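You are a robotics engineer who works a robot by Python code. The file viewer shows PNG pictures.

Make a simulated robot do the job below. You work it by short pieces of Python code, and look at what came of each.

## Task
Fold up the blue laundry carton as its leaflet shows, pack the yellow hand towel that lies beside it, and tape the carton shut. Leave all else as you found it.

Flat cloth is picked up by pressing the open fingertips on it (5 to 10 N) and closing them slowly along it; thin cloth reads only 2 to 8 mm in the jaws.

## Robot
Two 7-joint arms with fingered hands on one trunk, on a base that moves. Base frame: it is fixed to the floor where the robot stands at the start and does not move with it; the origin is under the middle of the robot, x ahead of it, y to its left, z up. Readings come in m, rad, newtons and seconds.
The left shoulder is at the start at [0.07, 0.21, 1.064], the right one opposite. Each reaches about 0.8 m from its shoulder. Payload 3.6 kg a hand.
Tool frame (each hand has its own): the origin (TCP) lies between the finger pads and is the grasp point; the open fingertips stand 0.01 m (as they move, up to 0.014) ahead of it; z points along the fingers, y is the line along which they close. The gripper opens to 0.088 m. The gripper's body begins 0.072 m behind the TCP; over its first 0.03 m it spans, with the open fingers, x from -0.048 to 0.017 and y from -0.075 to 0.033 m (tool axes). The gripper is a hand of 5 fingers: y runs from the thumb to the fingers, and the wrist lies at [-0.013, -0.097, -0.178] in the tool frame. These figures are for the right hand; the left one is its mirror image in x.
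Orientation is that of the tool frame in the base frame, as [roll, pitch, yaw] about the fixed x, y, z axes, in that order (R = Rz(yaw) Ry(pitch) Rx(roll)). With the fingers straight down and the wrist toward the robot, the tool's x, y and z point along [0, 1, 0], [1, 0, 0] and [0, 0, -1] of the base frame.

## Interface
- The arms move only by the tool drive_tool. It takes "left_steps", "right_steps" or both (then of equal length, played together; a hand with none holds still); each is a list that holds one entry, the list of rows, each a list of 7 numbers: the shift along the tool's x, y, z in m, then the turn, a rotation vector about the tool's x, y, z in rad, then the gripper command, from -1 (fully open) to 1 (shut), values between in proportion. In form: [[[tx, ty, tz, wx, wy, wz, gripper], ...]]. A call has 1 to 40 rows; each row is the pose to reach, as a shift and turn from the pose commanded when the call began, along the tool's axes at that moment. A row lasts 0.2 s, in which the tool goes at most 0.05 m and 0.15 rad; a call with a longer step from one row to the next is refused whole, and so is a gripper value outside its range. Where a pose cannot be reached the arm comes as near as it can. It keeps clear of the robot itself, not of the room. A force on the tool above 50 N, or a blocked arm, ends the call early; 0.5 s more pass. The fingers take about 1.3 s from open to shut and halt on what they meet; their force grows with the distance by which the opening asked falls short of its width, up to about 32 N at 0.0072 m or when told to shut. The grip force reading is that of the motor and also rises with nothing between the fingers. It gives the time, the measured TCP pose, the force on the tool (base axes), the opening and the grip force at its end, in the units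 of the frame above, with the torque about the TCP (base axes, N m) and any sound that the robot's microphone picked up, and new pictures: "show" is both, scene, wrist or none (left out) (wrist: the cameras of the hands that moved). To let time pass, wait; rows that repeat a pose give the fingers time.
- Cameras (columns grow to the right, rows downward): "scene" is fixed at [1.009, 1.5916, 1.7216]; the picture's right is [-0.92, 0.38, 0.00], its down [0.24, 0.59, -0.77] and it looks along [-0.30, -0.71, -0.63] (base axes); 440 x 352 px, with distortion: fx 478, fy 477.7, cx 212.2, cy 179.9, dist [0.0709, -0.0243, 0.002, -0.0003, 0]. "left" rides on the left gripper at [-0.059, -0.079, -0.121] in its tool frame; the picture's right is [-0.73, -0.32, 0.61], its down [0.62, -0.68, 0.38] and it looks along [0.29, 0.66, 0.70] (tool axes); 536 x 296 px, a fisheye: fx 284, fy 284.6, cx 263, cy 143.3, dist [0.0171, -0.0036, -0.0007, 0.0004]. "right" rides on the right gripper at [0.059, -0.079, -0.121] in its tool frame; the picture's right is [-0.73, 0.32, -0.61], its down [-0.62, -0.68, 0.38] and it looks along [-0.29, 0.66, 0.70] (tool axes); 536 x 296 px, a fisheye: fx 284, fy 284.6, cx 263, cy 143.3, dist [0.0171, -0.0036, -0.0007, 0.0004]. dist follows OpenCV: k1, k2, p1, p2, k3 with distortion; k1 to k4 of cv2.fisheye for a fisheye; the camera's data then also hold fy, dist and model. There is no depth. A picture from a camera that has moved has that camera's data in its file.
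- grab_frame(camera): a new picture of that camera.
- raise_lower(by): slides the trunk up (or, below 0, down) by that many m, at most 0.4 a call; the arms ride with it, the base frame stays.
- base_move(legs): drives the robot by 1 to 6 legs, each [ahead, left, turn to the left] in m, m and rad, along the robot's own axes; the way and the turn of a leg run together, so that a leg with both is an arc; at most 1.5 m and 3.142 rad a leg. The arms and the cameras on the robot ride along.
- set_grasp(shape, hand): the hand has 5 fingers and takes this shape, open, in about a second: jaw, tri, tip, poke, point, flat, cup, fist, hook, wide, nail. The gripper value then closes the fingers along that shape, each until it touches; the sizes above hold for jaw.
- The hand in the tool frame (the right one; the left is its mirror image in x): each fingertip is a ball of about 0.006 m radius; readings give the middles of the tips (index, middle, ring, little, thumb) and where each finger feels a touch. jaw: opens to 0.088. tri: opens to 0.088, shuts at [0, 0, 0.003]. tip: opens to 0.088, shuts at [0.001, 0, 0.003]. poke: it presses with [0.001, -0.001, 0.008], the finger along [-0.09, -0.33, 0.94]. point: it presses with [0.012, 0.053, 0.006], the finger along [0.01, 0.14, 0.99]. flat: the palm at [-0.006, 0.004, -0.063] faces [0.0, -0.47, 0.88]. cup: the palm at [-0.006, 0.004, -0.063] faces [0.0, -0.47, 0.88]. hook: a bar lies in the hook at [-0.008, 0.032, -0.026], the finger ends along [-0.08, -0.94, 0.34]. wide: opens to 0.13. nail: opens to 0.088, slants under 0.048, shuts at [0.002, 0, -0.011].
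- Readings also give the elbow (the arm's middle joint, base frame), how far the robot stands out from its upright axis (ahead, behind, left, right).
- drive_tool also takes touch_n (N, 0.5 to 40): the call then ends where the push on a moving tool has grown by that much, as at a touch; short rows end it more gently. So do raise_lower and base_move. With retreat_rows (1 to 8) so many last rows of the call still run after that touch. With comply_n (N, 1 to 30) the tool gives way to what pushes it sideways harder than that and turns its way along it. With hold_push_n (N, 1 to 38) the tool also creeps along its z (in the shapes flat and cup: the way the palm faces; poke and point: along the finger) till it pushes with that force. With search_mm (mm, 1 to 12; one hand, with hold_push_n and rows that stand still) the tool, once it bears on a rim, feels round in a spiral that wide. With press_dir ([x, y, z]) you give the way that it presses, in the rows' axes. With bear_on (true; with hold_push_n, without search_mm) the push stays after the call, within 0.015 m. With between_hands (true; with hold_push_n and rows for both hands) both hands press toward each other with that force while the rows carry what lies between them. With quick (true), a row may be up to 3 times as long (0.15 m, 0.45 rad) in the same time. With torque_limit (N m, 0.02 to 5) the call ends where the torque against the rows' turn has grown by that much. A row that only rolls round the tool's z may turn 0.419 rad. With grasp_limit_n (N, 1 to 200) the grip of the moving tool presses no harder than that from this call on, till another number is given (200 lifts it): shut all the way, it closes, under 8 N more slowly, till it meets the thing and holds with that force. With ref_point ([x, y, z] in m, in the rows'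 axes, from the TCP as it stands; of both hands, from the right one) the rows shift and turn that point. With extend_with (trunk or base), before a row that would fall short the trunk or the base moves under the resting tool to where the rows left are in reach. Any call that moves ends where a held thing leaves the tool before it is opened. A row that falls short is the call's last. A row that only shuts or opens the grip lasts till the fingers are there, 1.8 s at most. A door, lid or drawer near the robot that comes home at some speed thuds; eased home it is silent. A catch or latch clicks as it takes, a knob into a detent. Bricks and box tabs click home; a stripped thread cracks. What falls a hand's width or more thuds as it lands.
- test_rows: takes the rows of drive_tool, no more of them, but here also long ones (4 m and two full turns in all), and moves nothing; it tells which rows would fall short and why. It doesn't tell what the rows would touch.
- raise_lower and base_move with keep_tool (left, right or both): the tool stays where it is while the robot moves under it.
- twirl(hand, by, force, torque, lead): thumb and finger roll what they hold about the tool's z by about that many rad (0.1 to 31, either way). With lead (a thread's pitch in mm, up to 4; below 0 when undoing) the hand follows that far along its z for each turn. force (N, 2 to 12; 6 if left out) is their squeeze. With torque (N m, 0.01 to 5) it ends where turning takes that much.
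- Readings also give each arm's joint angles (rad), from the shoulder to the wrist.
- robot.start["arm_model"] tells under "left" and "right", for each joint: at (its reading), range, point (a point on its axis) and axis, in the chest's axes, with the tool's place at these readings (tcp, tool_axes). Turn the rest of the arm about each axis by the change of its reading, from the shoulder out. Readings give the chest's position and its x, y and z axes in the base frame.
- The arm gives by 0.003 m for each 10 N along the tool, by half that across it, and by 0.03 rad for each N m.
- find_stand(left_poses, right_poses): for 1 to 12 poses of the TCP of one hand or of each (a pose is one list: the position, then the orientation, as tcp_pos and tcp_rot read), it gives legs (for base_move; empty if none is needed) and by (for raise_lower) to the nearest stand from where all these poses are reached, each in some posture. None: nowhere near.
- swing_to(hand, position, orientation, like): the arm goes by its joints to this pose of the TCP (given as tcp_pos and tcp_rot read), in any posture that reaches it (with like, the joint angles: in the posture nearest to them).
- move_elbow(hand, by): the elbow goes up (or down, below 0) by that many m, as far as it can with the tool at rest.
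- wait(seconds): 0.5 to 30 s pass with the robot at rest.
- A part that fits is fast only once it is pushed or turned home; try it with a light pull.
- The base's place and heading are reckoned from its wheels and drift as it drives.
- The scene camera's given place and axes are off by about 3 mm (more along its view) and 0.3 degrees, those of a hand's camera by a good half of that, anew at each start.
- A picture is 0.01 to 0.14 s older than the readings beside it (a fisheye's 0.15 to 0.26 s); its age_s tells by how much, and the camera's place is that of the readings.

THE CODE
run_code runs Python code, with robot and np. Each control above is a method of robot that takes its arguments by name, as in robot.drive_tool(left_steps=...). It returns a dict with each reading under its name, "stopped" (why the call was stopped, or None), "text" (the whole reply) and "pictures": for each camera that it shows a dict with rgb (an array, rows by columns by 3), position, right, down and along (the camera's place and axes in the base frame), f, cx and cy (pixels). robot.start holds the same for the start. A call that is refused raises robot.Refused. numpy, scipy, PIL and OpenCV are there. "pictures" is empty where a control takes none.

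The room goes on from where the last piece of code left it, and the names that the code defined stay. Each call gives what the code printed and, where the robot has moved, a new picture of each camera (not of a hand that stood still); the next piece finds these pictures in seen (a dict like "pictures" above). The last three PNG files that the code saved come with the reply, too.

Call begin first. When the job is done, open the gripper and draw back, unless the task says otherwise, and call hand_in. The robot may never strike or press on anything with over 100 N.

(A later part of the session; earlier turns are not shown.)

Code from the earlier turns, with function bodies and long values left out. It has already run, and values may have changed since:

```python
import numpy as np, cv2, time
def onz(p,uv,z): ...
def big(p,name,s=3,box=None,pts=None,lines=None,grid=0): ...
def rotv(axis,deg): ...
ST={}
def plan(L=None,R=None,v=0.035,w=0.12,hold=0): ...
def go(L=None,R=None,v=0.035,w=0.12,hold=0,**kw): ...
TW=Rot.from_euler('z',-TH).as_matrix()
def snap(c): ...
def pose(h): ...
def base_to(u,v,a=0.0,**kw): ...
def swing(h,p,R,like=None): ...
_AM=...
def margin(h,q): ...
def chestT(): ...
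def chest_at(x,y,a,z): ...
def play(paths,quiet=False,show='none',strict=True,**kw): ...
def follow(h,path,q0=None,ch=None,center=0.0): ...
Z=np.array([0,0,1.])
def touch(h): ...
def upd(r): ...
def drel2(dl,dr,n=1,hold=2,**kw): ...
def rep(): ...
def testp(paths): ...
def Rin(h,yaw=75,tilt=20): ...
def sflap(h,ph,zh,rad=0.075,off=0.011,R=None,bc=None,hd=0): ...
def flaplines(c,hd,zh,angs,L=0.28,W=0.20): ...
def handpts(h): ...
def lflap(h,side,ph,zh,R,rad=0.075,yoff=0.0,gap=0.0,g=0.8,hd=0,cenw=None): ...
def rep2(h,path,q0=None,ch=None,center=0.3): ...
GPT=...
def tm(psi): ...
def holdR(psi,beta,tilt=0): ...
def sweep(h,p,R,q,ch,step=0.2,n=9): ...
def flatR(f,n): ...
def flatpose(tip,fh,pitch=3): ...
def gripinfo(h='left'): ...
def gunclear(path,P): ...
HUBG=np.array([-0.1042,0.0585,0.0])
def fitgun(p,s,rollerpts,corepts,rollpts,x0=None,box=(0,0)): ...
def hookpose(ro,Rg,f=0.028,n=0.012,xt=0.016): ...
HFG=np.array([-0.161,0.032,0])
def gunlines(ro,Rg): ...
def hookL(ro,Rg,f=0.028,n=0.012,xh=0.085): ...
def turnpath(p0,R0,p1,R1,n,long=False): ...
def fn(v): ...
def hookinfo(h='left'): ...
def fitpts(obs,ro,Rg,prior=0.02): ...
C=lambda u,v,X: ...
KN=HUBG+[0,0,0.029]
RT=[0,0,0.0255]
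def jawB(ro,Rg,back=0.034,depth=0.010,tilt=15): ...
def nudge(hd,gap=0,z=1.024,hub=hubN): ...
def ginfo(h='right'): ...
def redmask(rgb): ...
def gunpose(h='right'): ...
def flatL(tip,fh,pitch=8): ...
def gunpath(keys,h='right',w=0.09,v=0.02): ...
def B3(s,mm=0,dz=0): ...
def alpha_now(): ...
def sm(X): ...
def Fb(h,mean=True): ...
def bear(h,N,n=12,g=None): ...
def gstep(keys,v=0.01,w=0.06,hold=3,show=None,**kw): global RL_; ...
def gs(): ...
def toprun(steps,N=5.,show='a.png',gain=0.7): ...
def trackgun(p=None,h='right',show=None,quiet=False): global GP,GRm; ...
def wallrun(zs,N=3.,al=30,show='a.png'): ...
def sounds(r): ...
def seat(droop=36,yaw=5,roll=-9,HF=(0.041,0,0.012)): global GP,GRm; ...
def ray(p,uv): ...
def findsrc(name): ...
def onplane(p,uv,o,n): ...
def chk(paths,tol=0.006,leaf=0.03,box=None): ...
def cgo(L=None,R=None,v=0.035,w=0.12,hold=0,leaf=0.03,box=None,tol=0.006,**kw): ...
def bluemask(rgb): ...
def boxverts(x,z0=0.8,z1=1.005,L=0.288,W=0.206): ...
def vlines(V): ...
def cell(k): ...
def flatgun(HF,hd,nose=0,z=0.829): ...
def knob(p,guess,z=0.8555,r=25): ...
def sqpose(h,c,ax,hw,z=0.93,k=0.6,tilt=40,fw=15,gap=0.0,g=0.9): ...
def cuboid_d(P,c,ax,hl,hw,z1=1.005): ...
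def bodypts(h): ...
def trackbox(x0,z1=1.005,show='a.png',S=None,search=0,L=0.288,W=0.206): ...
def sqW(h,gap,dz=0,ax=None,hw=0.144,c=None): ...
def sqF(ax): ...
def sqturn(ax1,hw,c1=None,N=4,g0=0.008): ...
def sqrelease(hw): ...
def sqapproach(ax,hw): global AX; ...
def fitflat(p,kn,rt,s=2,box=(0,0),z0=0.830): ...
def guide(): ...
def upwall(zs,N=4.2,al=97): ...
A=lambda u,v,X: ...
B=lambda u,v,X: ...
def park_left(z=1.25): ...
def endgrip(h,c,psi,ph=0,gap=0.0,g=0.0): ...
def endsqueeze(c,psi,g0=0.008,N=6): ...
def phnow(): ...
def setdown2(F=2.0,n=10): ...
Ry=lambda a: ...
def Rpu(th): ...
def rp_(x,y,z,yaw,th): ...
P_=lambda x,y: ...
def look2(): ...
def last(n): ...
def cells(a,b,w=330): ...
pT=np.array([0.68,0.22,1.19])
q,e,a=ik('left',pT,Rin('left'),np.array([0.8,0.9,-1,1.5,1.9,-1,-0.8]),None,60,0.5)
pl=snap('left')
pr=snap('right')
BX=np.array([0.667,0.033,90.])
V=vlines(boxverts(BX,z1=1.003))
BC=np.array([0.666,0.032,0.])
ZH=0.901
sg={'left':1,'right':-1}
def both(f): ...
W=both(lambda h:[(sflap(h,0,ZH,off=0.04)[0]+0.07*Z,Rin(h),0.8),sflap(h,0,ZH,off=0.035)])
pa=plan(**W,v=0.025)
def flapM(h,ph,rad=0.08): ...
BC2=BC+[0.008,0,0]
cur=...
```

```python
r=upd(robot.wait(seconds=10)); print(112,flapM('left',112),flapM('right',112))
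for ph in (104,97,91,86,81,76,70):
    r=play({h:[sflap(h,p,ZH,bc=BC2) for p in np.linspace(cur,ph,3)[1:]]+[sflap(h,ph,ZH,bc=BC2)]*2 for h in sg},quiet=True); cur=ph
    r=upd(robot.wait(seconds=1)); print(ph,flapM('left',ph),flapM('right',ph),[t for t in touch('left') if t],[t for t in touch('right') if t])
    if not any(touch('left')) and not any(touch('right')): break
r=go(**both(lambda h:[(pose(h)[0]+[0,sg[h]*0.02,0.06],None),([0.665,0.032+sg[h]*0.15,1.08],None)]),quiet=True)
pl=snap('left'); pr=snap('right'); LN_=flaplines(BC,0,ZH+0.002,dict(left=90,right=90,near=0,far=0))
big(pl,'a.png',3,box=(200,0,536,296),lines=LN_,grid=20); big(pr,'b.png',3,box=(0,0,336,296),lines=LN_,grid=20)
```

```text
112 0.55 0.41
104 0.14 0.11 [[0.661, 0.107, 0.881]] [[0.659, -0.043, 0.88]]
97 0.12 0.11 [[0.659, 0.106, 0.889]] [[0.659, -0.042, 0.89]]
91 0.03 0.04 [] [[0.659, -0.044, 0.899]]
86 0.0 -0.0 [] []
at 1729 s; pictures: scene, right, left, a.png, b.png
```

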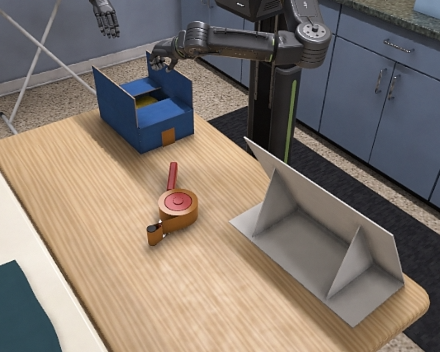

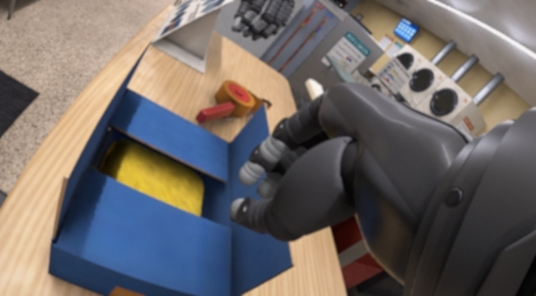

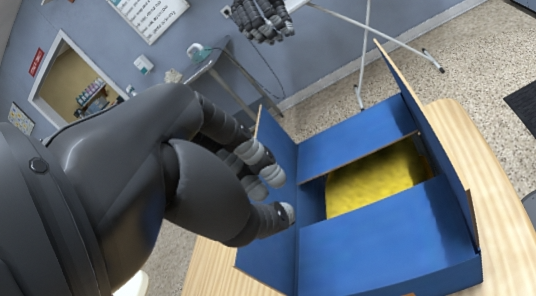

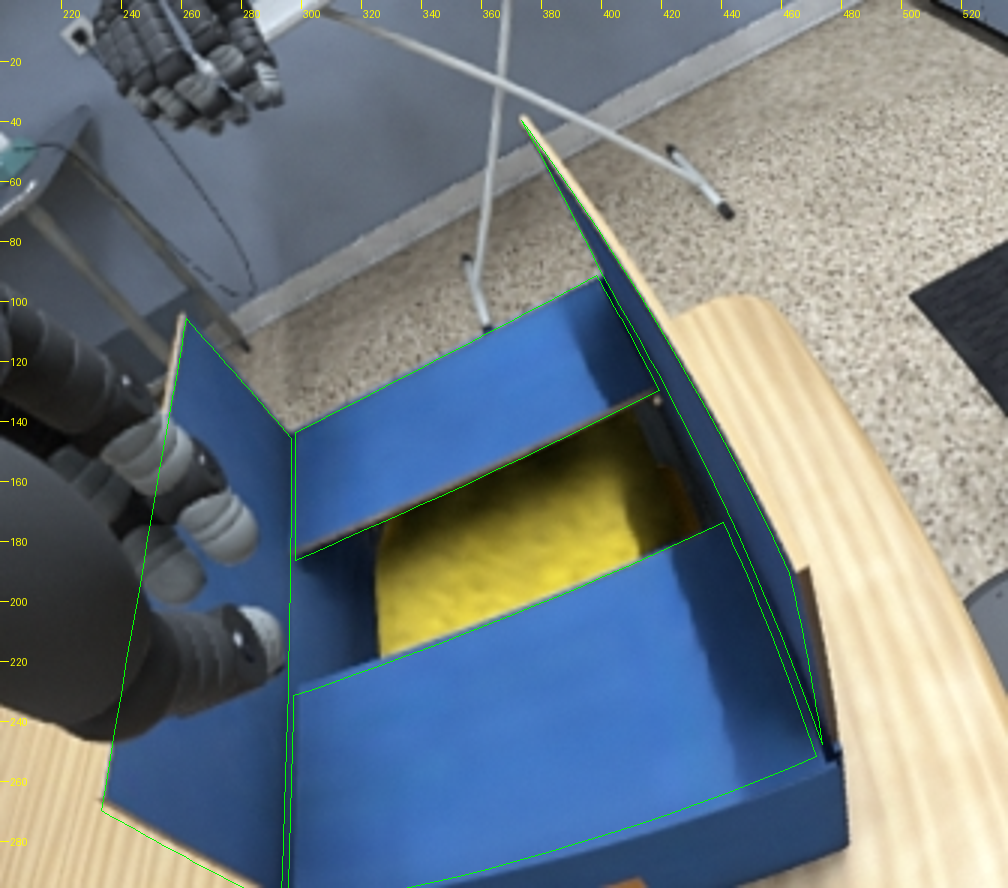

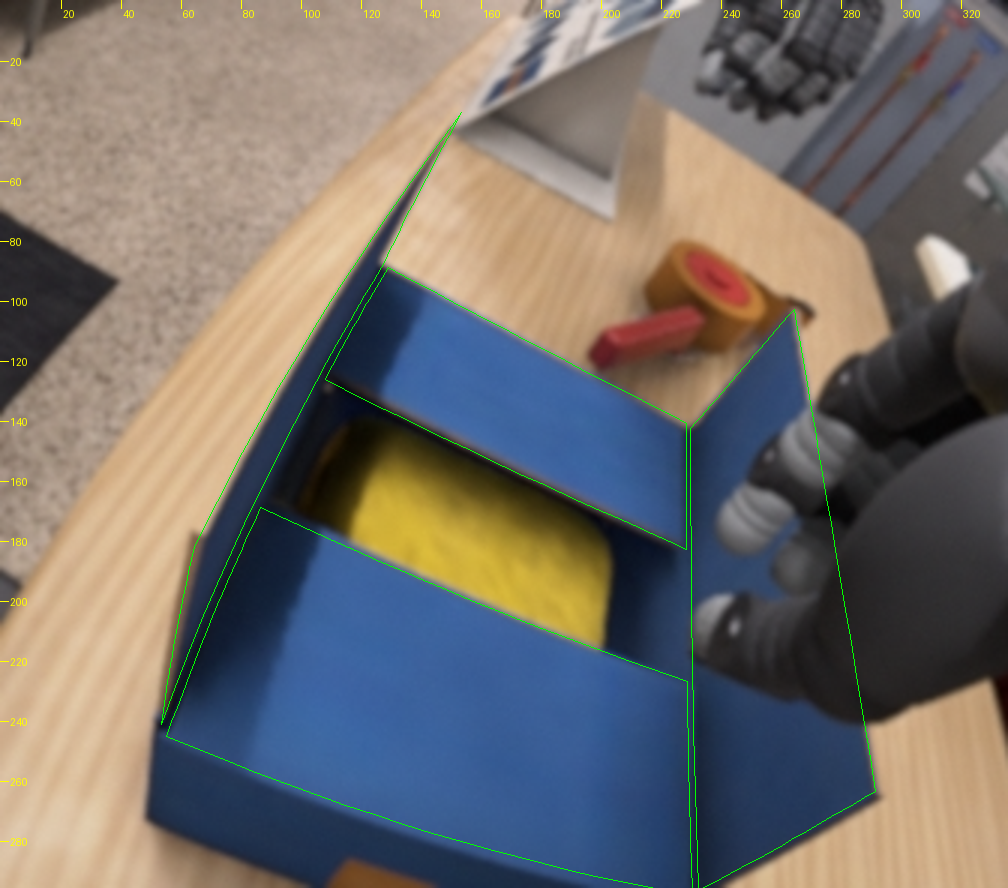

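```python
BC=np.array([0.665,0.032,0.]); ZHL=0.903
r=go(L=[(None,None,-0.9)],hold=6,quiet=True)
RLf=Rin('left',87,6); RRf=rotv([0,1,0],-15)@Rin('right',80,20)
def lf(ph,gap=0):
    return dict(left=lflap('left','far',ph,ZHL,RLf,rad=np.interp(ph,[40,90],[0.078,0.065]),yoff=0.0,gap=gap,g=-0.9,hd=0,cenw=[0,4]),right=lflap('right','near',max(ph,0),ZHL,RRf,rad=np.interp(ph,[30,60],[0.07,0.058]),yoff=-0.005,gap=gap,hd=0))
for p in (0,20,45,90):
    for h in sg:
        P,R,_=lf(p)[h]; T=P+handpts(h)@R.T
        s=1 if h=='left' else -1; t_=np.radians(p); u=np.array([-s*np.sin(t_),0,np.cos(t_)]); n=np.array([s*np.cos(t_),0,np.sin(t_)]); o=BC+[s*0.1,0,ZHL]
        cam=P+R@np.array([-0.059*s,-0.079,-0.121]); wr=P+R@np.array([0.013*s,-0.097,-0.178])
        print(p,h,P.round(3),'n',((T-o)@n).round(3),'u',((T-o)@u).round(3),'y',(T[:,1]-BC[1]).round(3),'cam',np.round([(cam-o)@n,(cam-o)@u,cam[1]-BC[1]],3),'wrist',np.round([(wr-o)@n,(wr-o)@u,wr[1]-BC[1]],3))
WL=[(lf(0,0.02)['left'][0]+0.085*Z,lf(0)['left'][1],-0.9),lf(0,0.012)['left']]
WR=[(lf(0,0.02)['right'][0]+0.09*Z,lf(0)['right'][1]),lf(0,0.014)['right']]
pa=plan(L=WL+[lf(p)['left'] for p in (10,30,60,90)],R=WR+[lf(p)['right'] for p in (10,30,60,90)]); rep2('left',pa['left']); rep2('right',pa['right']); testp(pa)
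```

```text
0 left [0.777 0.03  0.984] n [0.009 0.024 0.037 0.048 0.01 ] u [0.082 0.083 0.085 0.1   0.074] y [-0.046 -0.05  -0.048 -0.042  0.046] cam [-0.051  0.193  0.086] wrist [0.02  0.248 0.114]
0 right [0.523 0.018 0.969] n [0.045 0.033 0.019 0.009 0.042] u [0.066 0.069 0.075 0.087 0.059] y [-0.003 -0.005 -0.007 -0.013 -0.024] cam [ 0.135  0.135 -0.119] wrist [ 0.081  0.194 -0.167]
20 left [0.75  0.03  0.982] n [0.01  0.025 0.038 0.054 0.009] u [0.082 0.078 0.075 0.085 0.074] y [-0.046 -0.05  -0.048 -0.042  0.046] cam [-0.008  0.207  0.086] wrist [0.077 0.234 0.114]
20 right [0.555 0.018 0.974] n [0.035 0.025 0.015 0.009 0.031] u [0.062 0.069 0.079 0.094 0.057] y [-0.003 -0.005 -0.007 -0.013 -0.024] cam [ 0.144  0.096 -0.119] wrist [ 0.113  0.17  -0.167]
45 left [0.721 0.03  0.968] n [0.013 0.025 0.035 0.054 0.008] u [0.08  0.07  0.062 0.064 0.074] y [-0.046 -0.05  -0.048 -0.042  0.046] cam [0.05  0.201 0.086] wrist [0.138 0.189 0.114]
45 right [0.59  0.018 0.954] n [0.02  0.014 0.008 0.009 0.013] u [0.052 0.063 0.077 0.093 0.05 ] y [-0.003 -0.005 -0.007 -0.013 -0.024] cam [ 0.133  0.037 -0.119] wrist [ 0.136  0.118 -0.167]
90 left [0.703 0.03  0.918] n [0.016 0.017 0.019 0.034 0.009] u [0.066 0.05  0.037 0.026 0.064] y [-0.046 -0.05  -0.048 -0.042  0.046] cam [0.127 0.125 0.086] wrist [0.182 0.054 0.114]
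90 right [0.613 0.018 0.918] n [0.015 0.018 0.024 0.036 0.008] u [0.045 0.057 0.071 0.082 0.048] y [-0.003 -0.005 -0.007 -0.013 -0.024] cam [ 0.084 -0.045 -0.119] wrist [ 0.144  0.01  -0.167]
left err 0.000 0.000 marg 0.25 leaf 0.231 box -0.032 qend [ 1.04  0.44 -1.31  1.36  1.63 -0.92 -0.84]
right err 0.017 0.033 marg 0.03 leaf 0.519 box -0.034 qend [ 0.59  0.76 -1.08  1.92  1.34 -0.57 -0.8 ]
15 rows: every row is in reach
at 1732 s; pictures: scene, left
```

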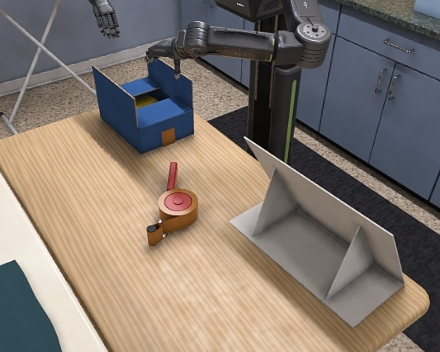

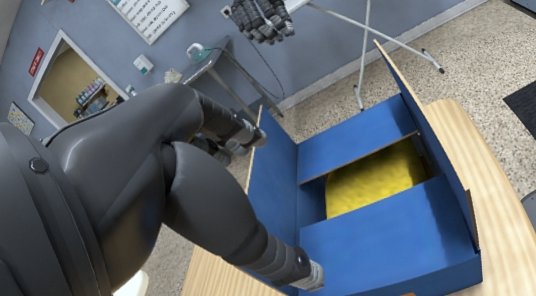

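```python
base_to(0.135,0.033,0,keep_tool='both')
def lf(ph,gap=0):
    return dict(left=lflap('left','far',ph,ZHL,RLf,rad=np.interp(ph,[40,90],[0.078,0.065]),yoff=0.0,gap=gap,g=-0.9,hd=0,cenw=[0,4]),right=lflap('right','near',max(ph,0),ZHL,RRf,rad=np.interp(ph,[30,60],[0.052,0.058]),yoff=0.005,gap=gap,hd=0))
WL=[(lf(0,0.02)['left'][0]+0.085*Z,lf(0)['left'][1],-0.9),lf(0,0.012)['left']]
WR=[(lf(0,0.022)['right'][0]+0.11*Z,lf(0)['right'][1]),lf(0,0.018)['right']]
pa=plan(L=WL+[lf(p)['left'] for p in (10,30,60,90)],R=WR+[lf(p)['right'] for p in (10,30,60,90)]); rep2('left',pa['left']); rep2('right',pa['right'])
if testp(pa):
    r=go(L=WL,R=WR,v=0.025,hold=2)
    for a,b in ((0,8),(8,18),(18,30)):
        r=go(L=[lf(p)['left'] for p in np.linspace(a,b,3)],R=[lf(p)['right'] for p in np.linspace(a,b,3)],v=0.004,hold=3,quiet=True); print(b,Fb('left'),Fb('right'),[t for t in touch('left') if t],[t for t in touch('right') if t])
big(snap('scene'),'a.png',5,(60,0,240,170),lines=flaplines(BC,0,ZHL,dict(near=30,far=30)));
```

```text
t=1733.2
  L p=[0.6635 0.179  1.0817] y=[ 0.26 -0.91  0.33] z=[ 0.   -0.34 -0.94] F=[ 0.8 -0.1 -0.9] w=0.0806 gf=0.0 q=[ 1.1  1.  -1.1  1.7  2.1 -1.  -0.8]
  R p=[ 0.6655 -0.1215  1.0792] y=[0.26 0.91 0.33] z=[-0.    0.34 -0.94] F=[0.4 0.8 0.2] w=0.0087 gf=0.1 q=[ 0.9  0.9 -0.8  1.7  1.9 -1.1 -0.8]
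base [0.1335 0.0392 0.006 ]
left err 0.000 0.000 marg 0.18 leaf 0.239 box -0.032 qend [ 1.06  0.37 -1.29  1.21  1.68 -0.95 -0.95]
right err 0.000 0.000 marg 0.04 leaf 0.509 box -0.037 qend [ 0.63  0.68 -1.06  1.82  1.38 -0.6  -0.86]
16 rows: left hand would fall short: row 7, 8, 9, 10, 11 (row 7: the arm is stretched; short by 0.009 m and 0.017 rad; another posture of the arm reaches the last pose; with extend_with the robot looks for a place from which the rows are in reach)
left fingertips at the last pose, as now bent (base frame): [[0.685, 0.142, 0.918], [0.7, 0.142, 0.919], [0.713, 0.146, 0.921], [0.723, 0.155, 0.936], [0.665, 0.231, 0.911]]
right fingertips at the last pose, as now bent (base frame): [[0.584, 0.175, 0.917], [0.598, 0.175, 0.921], [0.611, 0.176, 0.927], [0.622, 0.174, 0.939], [0.592, 0.156, 0.911]]
at 1733 s; pictures: scene, a.png
```

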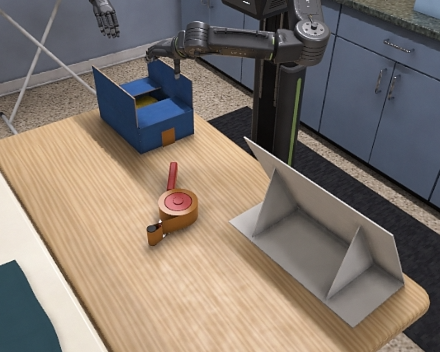

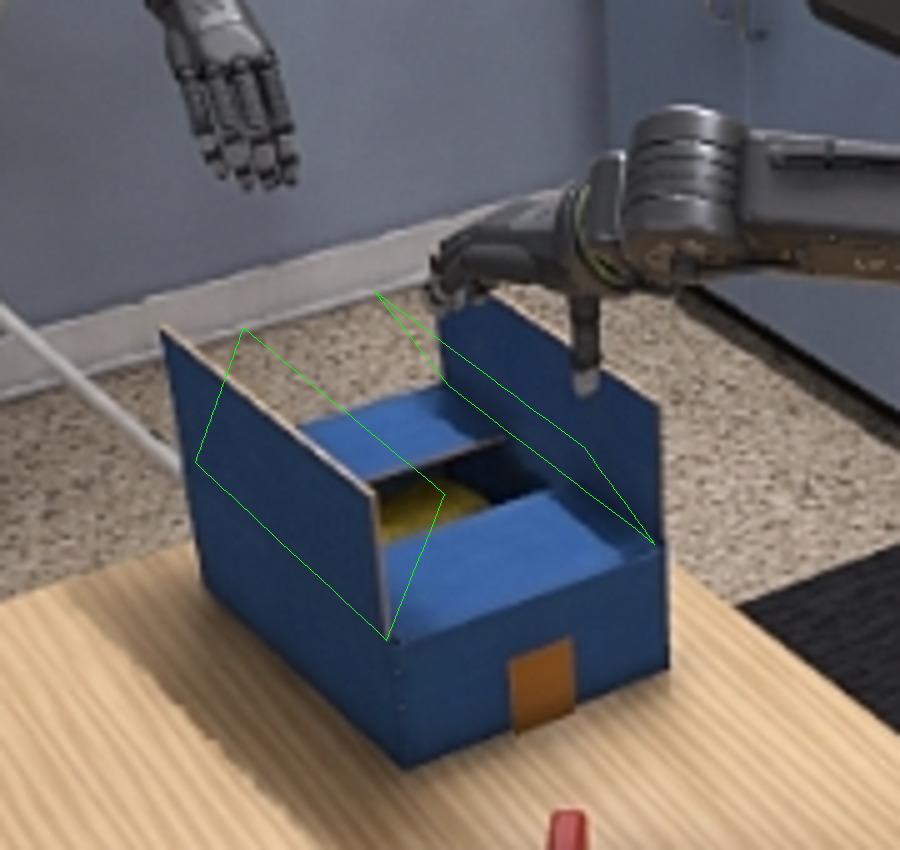

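```python
for xb in (0.135,0.15,0.165):
  for zc in (1.17,1.22,1.27):
    ch=chest_at(xb,0.035,0,zc); s=''
    for h in sg:
        o=follow(h,pa[h],None,ch,0.3); s+=' %s err %.3f marg %.2f elbow %.2f-%.2f'%(h,max(x[1] for x in o),min(margin(h,x[0]) for x in o),min(x[0][3] for x in o),max(x[0][3] for x in o))
    print(xb,zc,s)
print(_AM['right']['rng'].round(2))
o=follow('right',pa['right'],None,None,0.3); print(np.array([x[0] for x in o]).round(2))
```

```text
0.135 1.17  left err 0.005 marg 0.03 elbow 0.26-1.54 right err 0.000 marg 0.07 elbow 1.76-2.45
0.135 1.22  left err 0.003 marg 0.03 elbow 0.19-1.55 right err 0.000 marg 0.07 elbow 1.76-2.44
0.135 1.27  left err 0.005 marg 0.07 elbow 0.19-1.54 right err 0.000 marg 0.11 elbow 1.73-2.40
0.15 1.17  left err 0.000 marg 0.04 elbow 0.51-1.61 right err 0.003 marg 0.03 elbow 1.82-2.48
0.15 1.22  left err 0.000 marg 0.10 elbow 0.58-1.63 right err 0.002 marg 0.03 elbow 1.83-2.48
0.15 1.27  left err 0.000 marg 0.15 elbow 0.50-1.61 right err 0.000 marg 0.06 elbow 1.79-2.45
0.165 1.17  left err 0.000 marg 0.10 elbow 0.74-1.69 right err 0.013 marg 0.03 elbow 1.89-2.48
0.165 1.22  left err 0.000 marg 0.16 elbow 0.78-1.70 right err 0.013 marg 0.03 elbow 1.90-2.48
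0.165 1.27  left err 0.000 marg 0.21 elbow 0.73-1.69 right err 0.004 marg 0.03 elbow 1.85-2.48
[[-1.15  2.97]
 [-0.4   2.57]
 [-2.57  2.57]
 [ 0.03  2.51]
 [-2.86  2.86]
 [-1.41  1.41]
 [-3.    3.  ]]
[[ 0.93  0.99 -0.91  1.85  1.93 -0.98 -0.75]
 [ 0.9   1.02 -0.93  1.98  1.85 -0.89 -0.69]
 [ 0.88  1.03 -0.95  2.1   1.74 -0.82 -0.6 ]
 [ 0.88  1.03 -0.99  2.21  1.6  -0.76 -0.49]
 [ 0.88  1.02 -1.05  2.31  1.43 -0.71 -0.35]
 [ 0.87  0.99 -1.1   2.4   1.22 -0.71 -0.2 ]
 [ 0.85  0.93 -1.14  2.48  1.   -0.74 -0.05]
 [ 0.78  0.93 -1.17  2.44  0.95 -0.69 -0.1 ]
 [ 0.7   0.92 -1.17  2.39  0.91 -0.65 -0.17]
 [ 0.62  0.9  -1.17  2.33  0.9  -0.61 -0.25]
 [ 0.55  0.88 -1.16  2.26  0.9  -0.56 -0.33]
 [ 0.61  0.85 -1.14  2.18  1.04 -0.57 -0.43]
 [ 0.65  0.81 -1.13  2.08  1.16 -0.58 -0.54]
 [ 0.65  0.77 -1.11  2.    1.24 -0.59 -0.63]
 [ 0.65  0.73 -1.09  1.92  1.31 -0.6  -0.73]
 [ 0.63  0.68 -1.06  1.82  1.38 -0.6  -0.86]]
at 1733 s; pictures: none, as the robot has not moved
```

```python
base_to(0.157,0.035,0,keep_tool='both')
WL=[([0.74,0.10,1.08],lf(0)['left'][1],-0.9),(lf(0,0.018)['left'][0]+0.065*Z,lf(0)['left'][1],-0.9),lf(0,0.012)['left']]
WR=[([0.56,-0.10,1.06],lf(0)['right'][1]),(lf(0,0.018)['right'][0]+[0,-0.05,0.06],lf(0)['right'][1]),lf(0,0.016)['right']]
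pa=plan(L=WL+[lf(p)['left'] for p in (10,30,60,90)],R=WR+[lf(p)['right'] for p in (10,30,60,90)]); rep2('left',pa['left']); rep2('right',pa['right'])
if testp(pa):
    r=go(L=WL,R=WR,v=0.02,hold=2)
    for a,b in ((0,8),(8,18),(18,30)):
        r=go(L=[lf(p)['left'] for p in np.linspace(a,b,3)],R=[lf(p)['right'] for p in np.linspace(a,b,3)],v=0.004,hold=3,quiet=True); print(b,Fb('left'),Fb('right'),[t for t in touch('left') if t],[t for t in touch('right') if t])
big(snap('scene'),'a.png',5,(60,0,240,170),lines=flaplines(BC,0,ZHL,dict(near=30,far=30)));
```

```text
t=1734.8
  L p=[0.6637 0.1778 1.0791] y=[ 0.26 -0.91  0.33] z=[-0.   -0.34 -0.94] F=[0.7 0.2 0.2] w=0.0806 gf=0.1 q=[ 1.1  1.1 -1.1  1.8  2.1 -0.9 -0.8]
  R p=[ 0.6658 -0.1201  1.08  ] y=[0.26 0.91 0.33] z=[-0.01  0.34 -0.94] F=[-0.  -0.6  0.2] w=0.0087 gf=0.0 q=[ 0.9  1.  -0.8  1.8  1.9 -1.1 -0.7]
base [0.1559 0.0297 0.    ]
left err 0.000 0.000 marg 0.26 leaf 0.235 box -0.032 qend [ 1.04  0.44 -1.3   1.35  1.64 -0.92 -0.86]
right err 0.000 0.000 marg 0.03 leaf 0.509 box -0.037 qend [ 0.59  0.71 -1.07  1.9   1.28 -0.59 -0.76]
16 rows: every row is in reach
t=1739.2
  L p=[0.7873 0.0288 0.9855] y=[ 0.05 -0.99  0.1 ] z=[-0.01 -0.1  -0.99] F=[ 0.2  0.4 -0.3] w=0.0806 gf=0.0 q=[ 1.2  0.2 -1.3  0.9  1.8 -1.1 -1.1]
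  R p=[0.5047 0.0278 0.9495] y=[0.08 0.93 0.37] z=[ 0.24  0.34 -0.91] F=[-0.3 -0.1  0.1] w=0.0087 gf=0.1 q=[ 0.4  0.8 -1.   2.3  0.8 -0.7 -0.4]
  left_mean force: [-0.03, 0.21, -0.02]
  right_mean force: [0.18, -0.02, -0.02]
8 [-0.2  3.   0.4] [ 0.4 -2.7 -0.8] [[0.756, -0.007, 1.0], [0.755, 0.073, 0.998]] [[0.57, 0.033, 0.977]]
18 [0. 5. 1.] [-1.1 -5.4 -0.8] [[0.747, -0.013, 0.984], [0.749, 0.079, 0.976]] [[0.582, 0.034, 0.979]]
30 [-1.   6.1  1.2] [ 1.1 -6.5  1.7] [[0.73, -0.013, 0.978], [0.732, 0.078, 0.97]] [[0.604, 0.028, 0.967]]
at 1747 s; pictures: scene, right, left, a.png
```

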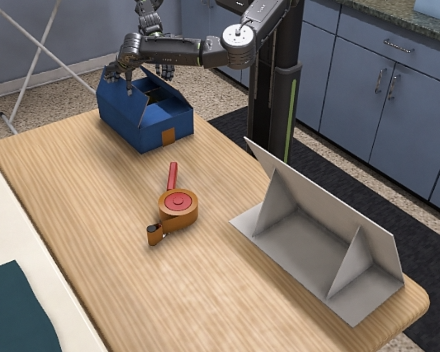

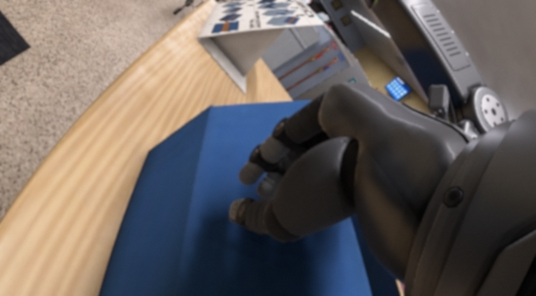

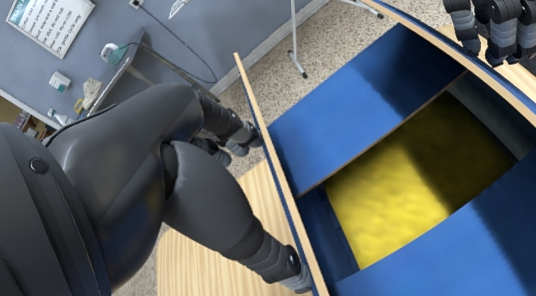

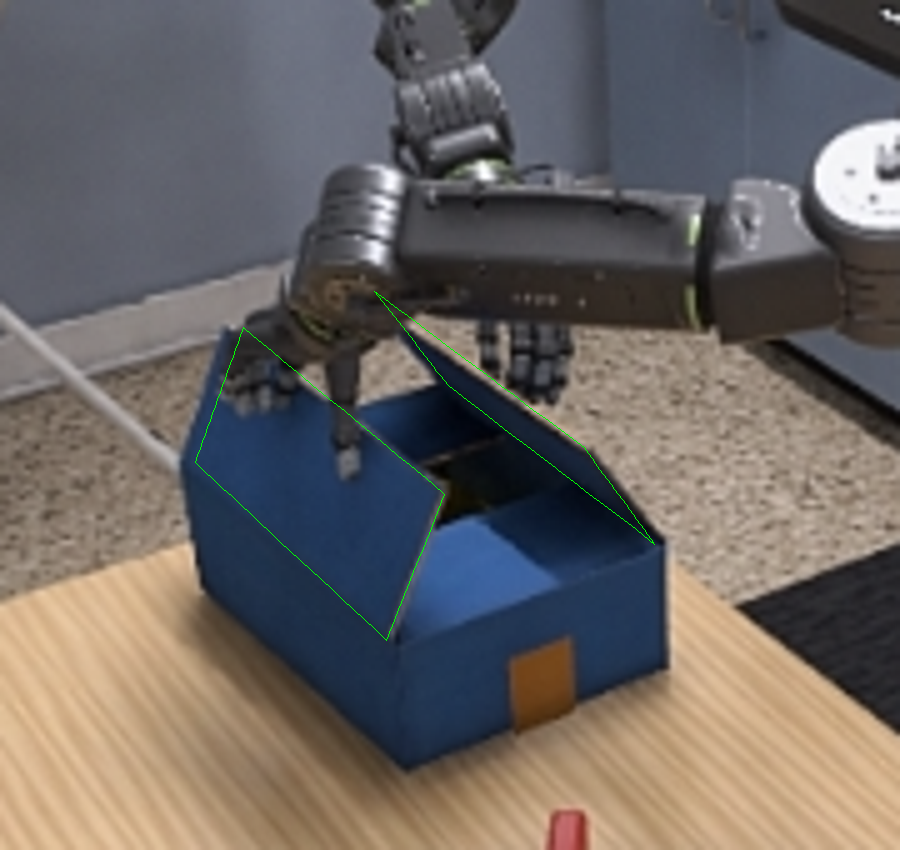

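```python
for a,b in ((34,46),(50,62),(66,76),(80,86),(88,90)):
    r=go(L=[lf(p)['left'] for p in np.linspace(a,b,3)],R=[lf(p)['right'] for p in np.linspace(a,b,3)],v=0.005,hold=3,quiet=True); print(b,Fb('left'),Fb('right'),[t for t in touch('left') if t],[t for t in touch('right') if t])
    if max(np.linalg.norm(Fb(h)) for h in sg)>13: break
big(snap('scene'),'a.png',5,(60,0,240,170),lines=flaplines(BC,0,ZHL,dict(near=88,far=88)));
```

```text
46 [-0.6  5.9  2.5] [ 0.3 -5.3  2.7] [[0.71, -0.013, 0.962], [0.718, 0.082, 0.954]] [[0.611, 0.034, 0.951], [0.627, 0.027, 0.966]]
62 [-0.8  4.1  3.6] [-2.4 -6.3  6.1] [[0.694, 0.086, 0.939]] [[0.605, 0.02, 0.926]]
76 [ 1.5 -1.1  5.5] [-1.  -3.7  8.3] [[0.7, 0.081, 0.921]] [[0.607, 0.019, 0.915]]
86 [-1.2 -0.   4.6] [ 0.  -3.5  7.4] [[0.698, 0.082, 0.91]] [[0.613, 0.02, 0.905]]
90 [-0.2  0.7  4.8] [ 0.2 -0.2  8. ] [[0.697, 0.084, 0.904]] [[0.613, 0.021, 0.904]]
at 1758 s; pictures: scene, right, left, a.png
```

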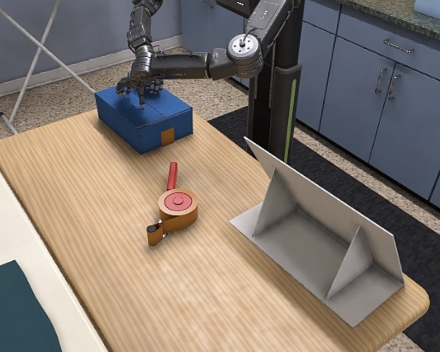

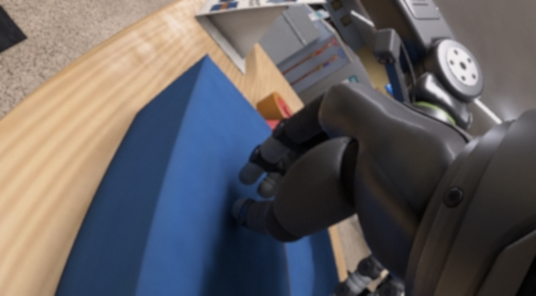

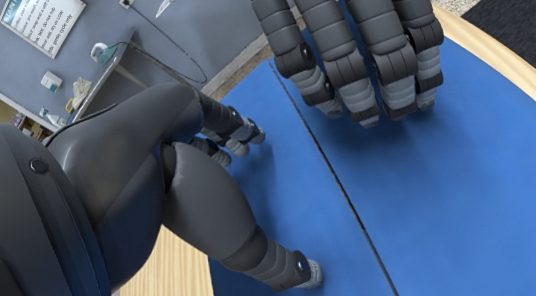

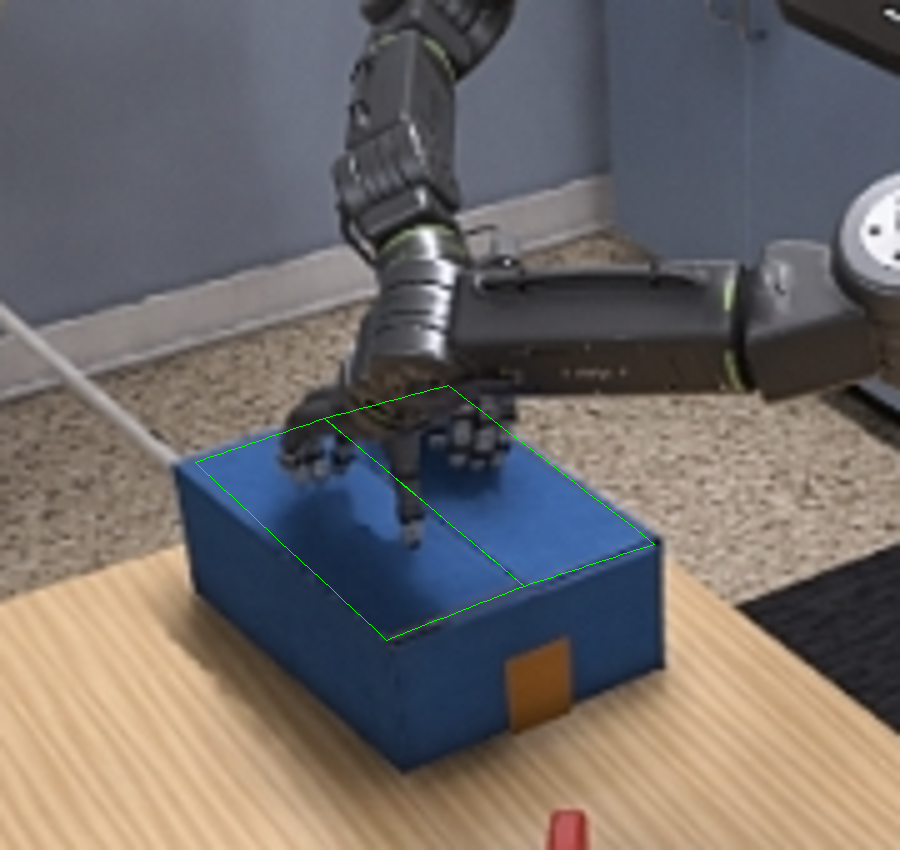

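```python
r=drel2(-0.0015*Z,-0.001*Z)
for dt in (1,15,20):
    r=upd(robot.wait(seconds=dt)); print(r['t'],Fb('left'),Fb('right'))
pl=snap('left'); big(pl,'a.png',3,box=(200,0,536,296),grid=20)
A=[onz(pl,np.array(uv,float),0.905) for uv in[(272,67),(322,152),(392,290)]]; print(np.round(A,4))
d=A[2]-A[0]; print(np.degrees(np.arctan2(d[1],d[0])))
```

```text
1761.6 [-0.1  0.7  7.3] [0.2 2.6 9. ]
1776.6 [1.  0.  7.1] [0.6 1.8 9.4]
1796.7 [1.  1.6 7.2] [0.7 0.6 9.1]
[[ 0.672  -0.0865  0.905 ]
 [ 0.6693  0.0206  0.905 ]
 [ 0.6682  0.1048  0.905 ]]
91.14055866786627
at 1797 s; pictures: scene, a.png
```

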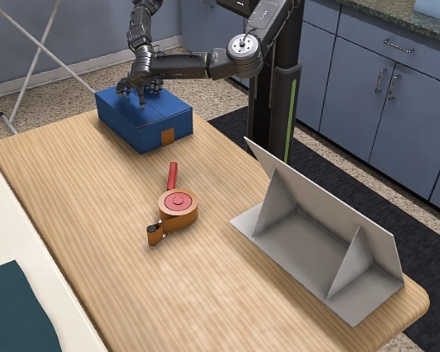

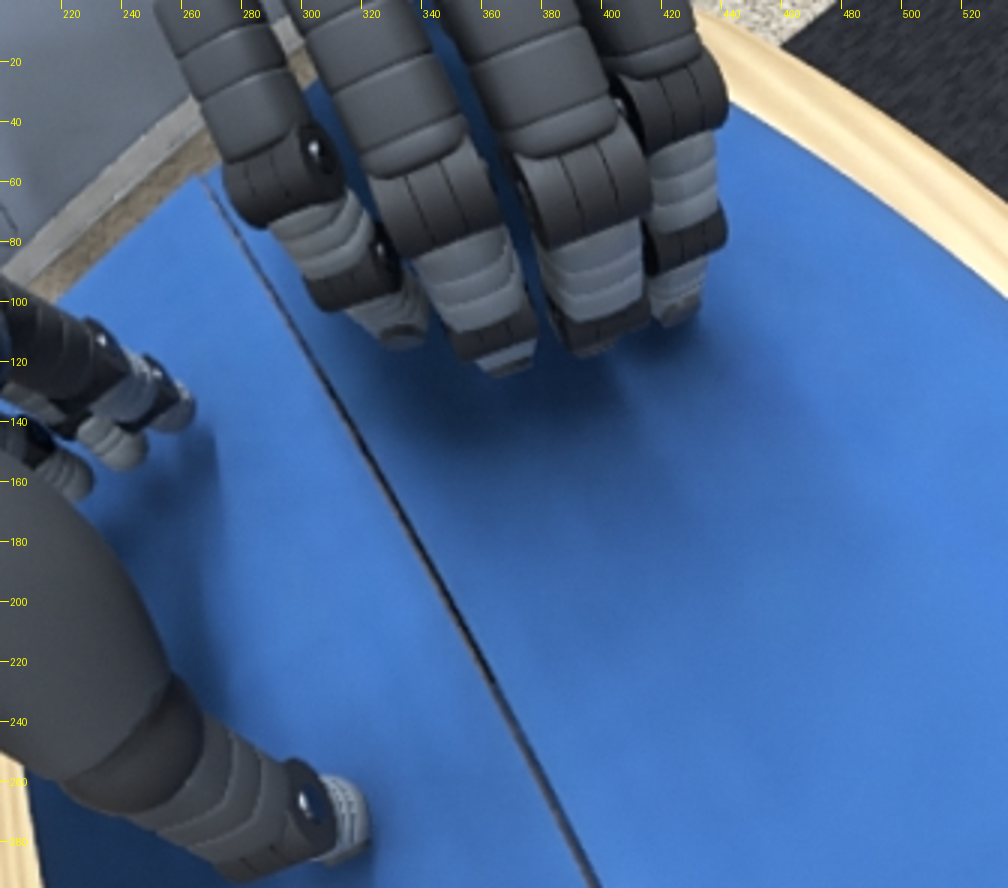

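```python
for i in range(8):
    r=drel2(0.005*Z,0.005*Z); r=upd(robot.wait(seconds=0.7)); print(Fb('left'),Fb('right'),[x for x in touch('left') if x],[x for x in touch('right') if x])
    if not any(touch('left')) and not any(touch('right')): break
r=go(L=[(pose('left')[0]+[0,0,0.04],None),([0.68,0.23,1.10],Rin('left',80,20),-0.5)],R=[(pose('right')[0]+[0,0,0.04],None),([0.63,-0.17,1.10],Rin('right'))],quiet=True)
pl=snap('left'); pr=snap('right'); BC=np.array([0.669,0.031,0]); PSI=91.2; LN_=flaplines(BC,1.2,ZHL+0.002,dict(near=69,far=69))+vlines(boxverts([BC[0],BC[1],PSI],z1=0.902))
big(pl,'a.png',3,box=(200,0,536,296),lines=LN_,grid=20); big(pr,'b.png',3,box=(0,0,336,296),lines=LN_,grid=20)
last('runposes'); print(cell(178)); last('wallrun'); last('capd'); last('caps'); print(GPT.round(3)); print(HUBG,HFG,KN,RT)
```

```text
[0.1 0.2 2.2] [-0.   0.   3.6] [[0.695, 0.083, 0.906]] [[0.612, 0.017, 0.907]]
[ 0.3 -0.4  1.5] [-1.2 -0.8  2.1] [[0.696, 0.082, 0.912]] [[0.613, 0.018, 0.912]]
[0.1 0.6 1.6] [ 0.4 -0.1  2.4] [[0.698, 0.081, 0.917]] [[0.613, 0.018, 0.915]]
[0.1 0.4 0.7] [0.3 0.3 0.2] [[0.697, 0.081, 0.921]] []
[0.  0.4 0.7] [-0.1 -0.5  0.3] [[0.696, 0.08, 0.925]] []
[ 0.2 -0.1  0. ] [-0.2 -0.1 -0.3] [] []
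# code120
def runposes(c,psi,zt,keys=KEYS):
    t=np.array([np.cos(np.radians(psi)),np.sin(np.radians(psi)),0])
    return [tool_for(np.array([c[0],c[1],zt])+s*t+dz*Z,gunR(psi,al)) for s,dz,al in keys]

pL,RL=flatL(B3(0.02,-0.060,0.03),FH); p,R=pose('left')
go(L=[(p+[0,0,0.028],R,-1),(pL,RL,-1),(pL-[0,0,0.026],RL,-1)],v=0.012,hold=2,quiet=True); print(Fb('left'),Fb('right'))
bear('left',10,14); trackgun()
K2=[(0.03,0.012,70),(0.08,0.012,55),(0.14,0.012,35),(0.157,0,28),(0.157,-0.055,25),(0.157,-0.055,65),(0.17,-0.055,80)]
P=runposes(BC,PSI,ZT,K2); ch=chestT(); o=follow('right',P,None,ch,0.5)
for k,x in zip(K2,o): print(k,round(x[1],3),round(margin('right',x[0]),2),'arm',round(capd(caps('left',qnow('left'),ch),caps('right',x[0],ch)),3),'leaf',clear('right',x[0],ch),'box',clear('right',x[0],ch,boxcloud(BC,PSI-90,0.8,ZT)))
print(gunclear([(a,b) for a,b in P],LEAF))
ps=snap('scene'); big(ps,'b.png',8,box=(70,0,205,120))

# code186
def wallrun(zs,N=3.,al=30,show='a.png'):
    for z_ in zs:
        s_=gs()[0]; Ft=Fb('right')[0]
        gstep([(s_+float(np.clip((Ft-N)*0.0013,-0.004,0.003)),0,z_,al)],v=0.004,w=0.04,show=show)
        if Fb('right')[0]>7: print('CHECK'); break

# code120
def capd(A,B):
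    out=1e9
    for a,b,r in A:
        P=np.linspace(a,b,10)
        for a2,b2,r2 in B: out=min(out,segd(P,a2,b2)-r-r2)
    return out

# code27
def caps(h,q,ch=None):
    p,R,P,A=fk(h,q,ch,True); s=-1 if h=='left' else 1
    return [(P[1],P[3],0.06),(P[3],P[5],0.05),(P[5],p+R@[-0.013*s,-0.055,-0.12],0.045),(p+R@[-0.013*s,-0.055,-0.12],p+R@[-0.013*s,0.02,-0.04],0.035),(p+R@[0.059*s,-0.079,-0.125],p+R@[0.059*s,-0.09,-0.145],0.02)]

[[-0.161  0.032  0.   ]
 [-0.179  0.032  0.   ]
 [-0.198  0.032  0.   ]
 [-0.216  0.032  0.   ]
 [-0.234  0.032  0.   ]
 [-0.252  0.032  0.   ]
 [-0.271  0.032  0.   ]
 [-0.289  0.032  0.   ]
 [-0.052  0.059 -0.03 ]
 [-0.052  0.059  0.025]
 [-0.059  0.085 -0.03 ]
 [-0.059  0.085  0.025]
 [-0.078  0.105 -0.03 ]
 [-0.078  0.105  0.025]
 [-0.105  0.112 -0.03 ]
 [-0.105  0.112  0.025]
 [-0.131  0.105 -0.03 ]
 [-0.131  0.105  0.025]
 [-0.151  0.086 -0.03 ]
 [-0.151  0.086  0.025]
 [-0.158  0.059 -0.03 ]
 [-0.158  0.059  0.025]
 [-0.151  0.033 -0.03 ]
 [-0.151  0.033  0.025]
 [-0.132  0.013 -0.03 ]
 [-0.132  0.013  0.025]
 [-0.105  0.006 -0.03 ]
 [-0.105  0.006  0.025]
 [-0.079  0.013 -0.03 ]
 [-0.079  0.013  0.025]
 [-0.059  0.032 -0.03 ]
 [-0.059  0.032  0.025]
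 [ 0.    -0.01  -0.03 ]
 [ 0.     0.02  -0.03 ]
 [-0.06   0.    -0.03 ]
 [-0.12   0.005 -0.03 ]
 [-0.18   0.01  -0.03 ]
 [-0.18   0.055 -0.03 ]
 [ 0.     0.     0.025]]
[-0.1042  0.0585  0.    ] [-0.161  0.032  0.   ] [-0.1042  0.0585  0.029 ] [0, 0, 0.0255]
at 1813 s; pictures: scene, right, left, a.png, b.png
```

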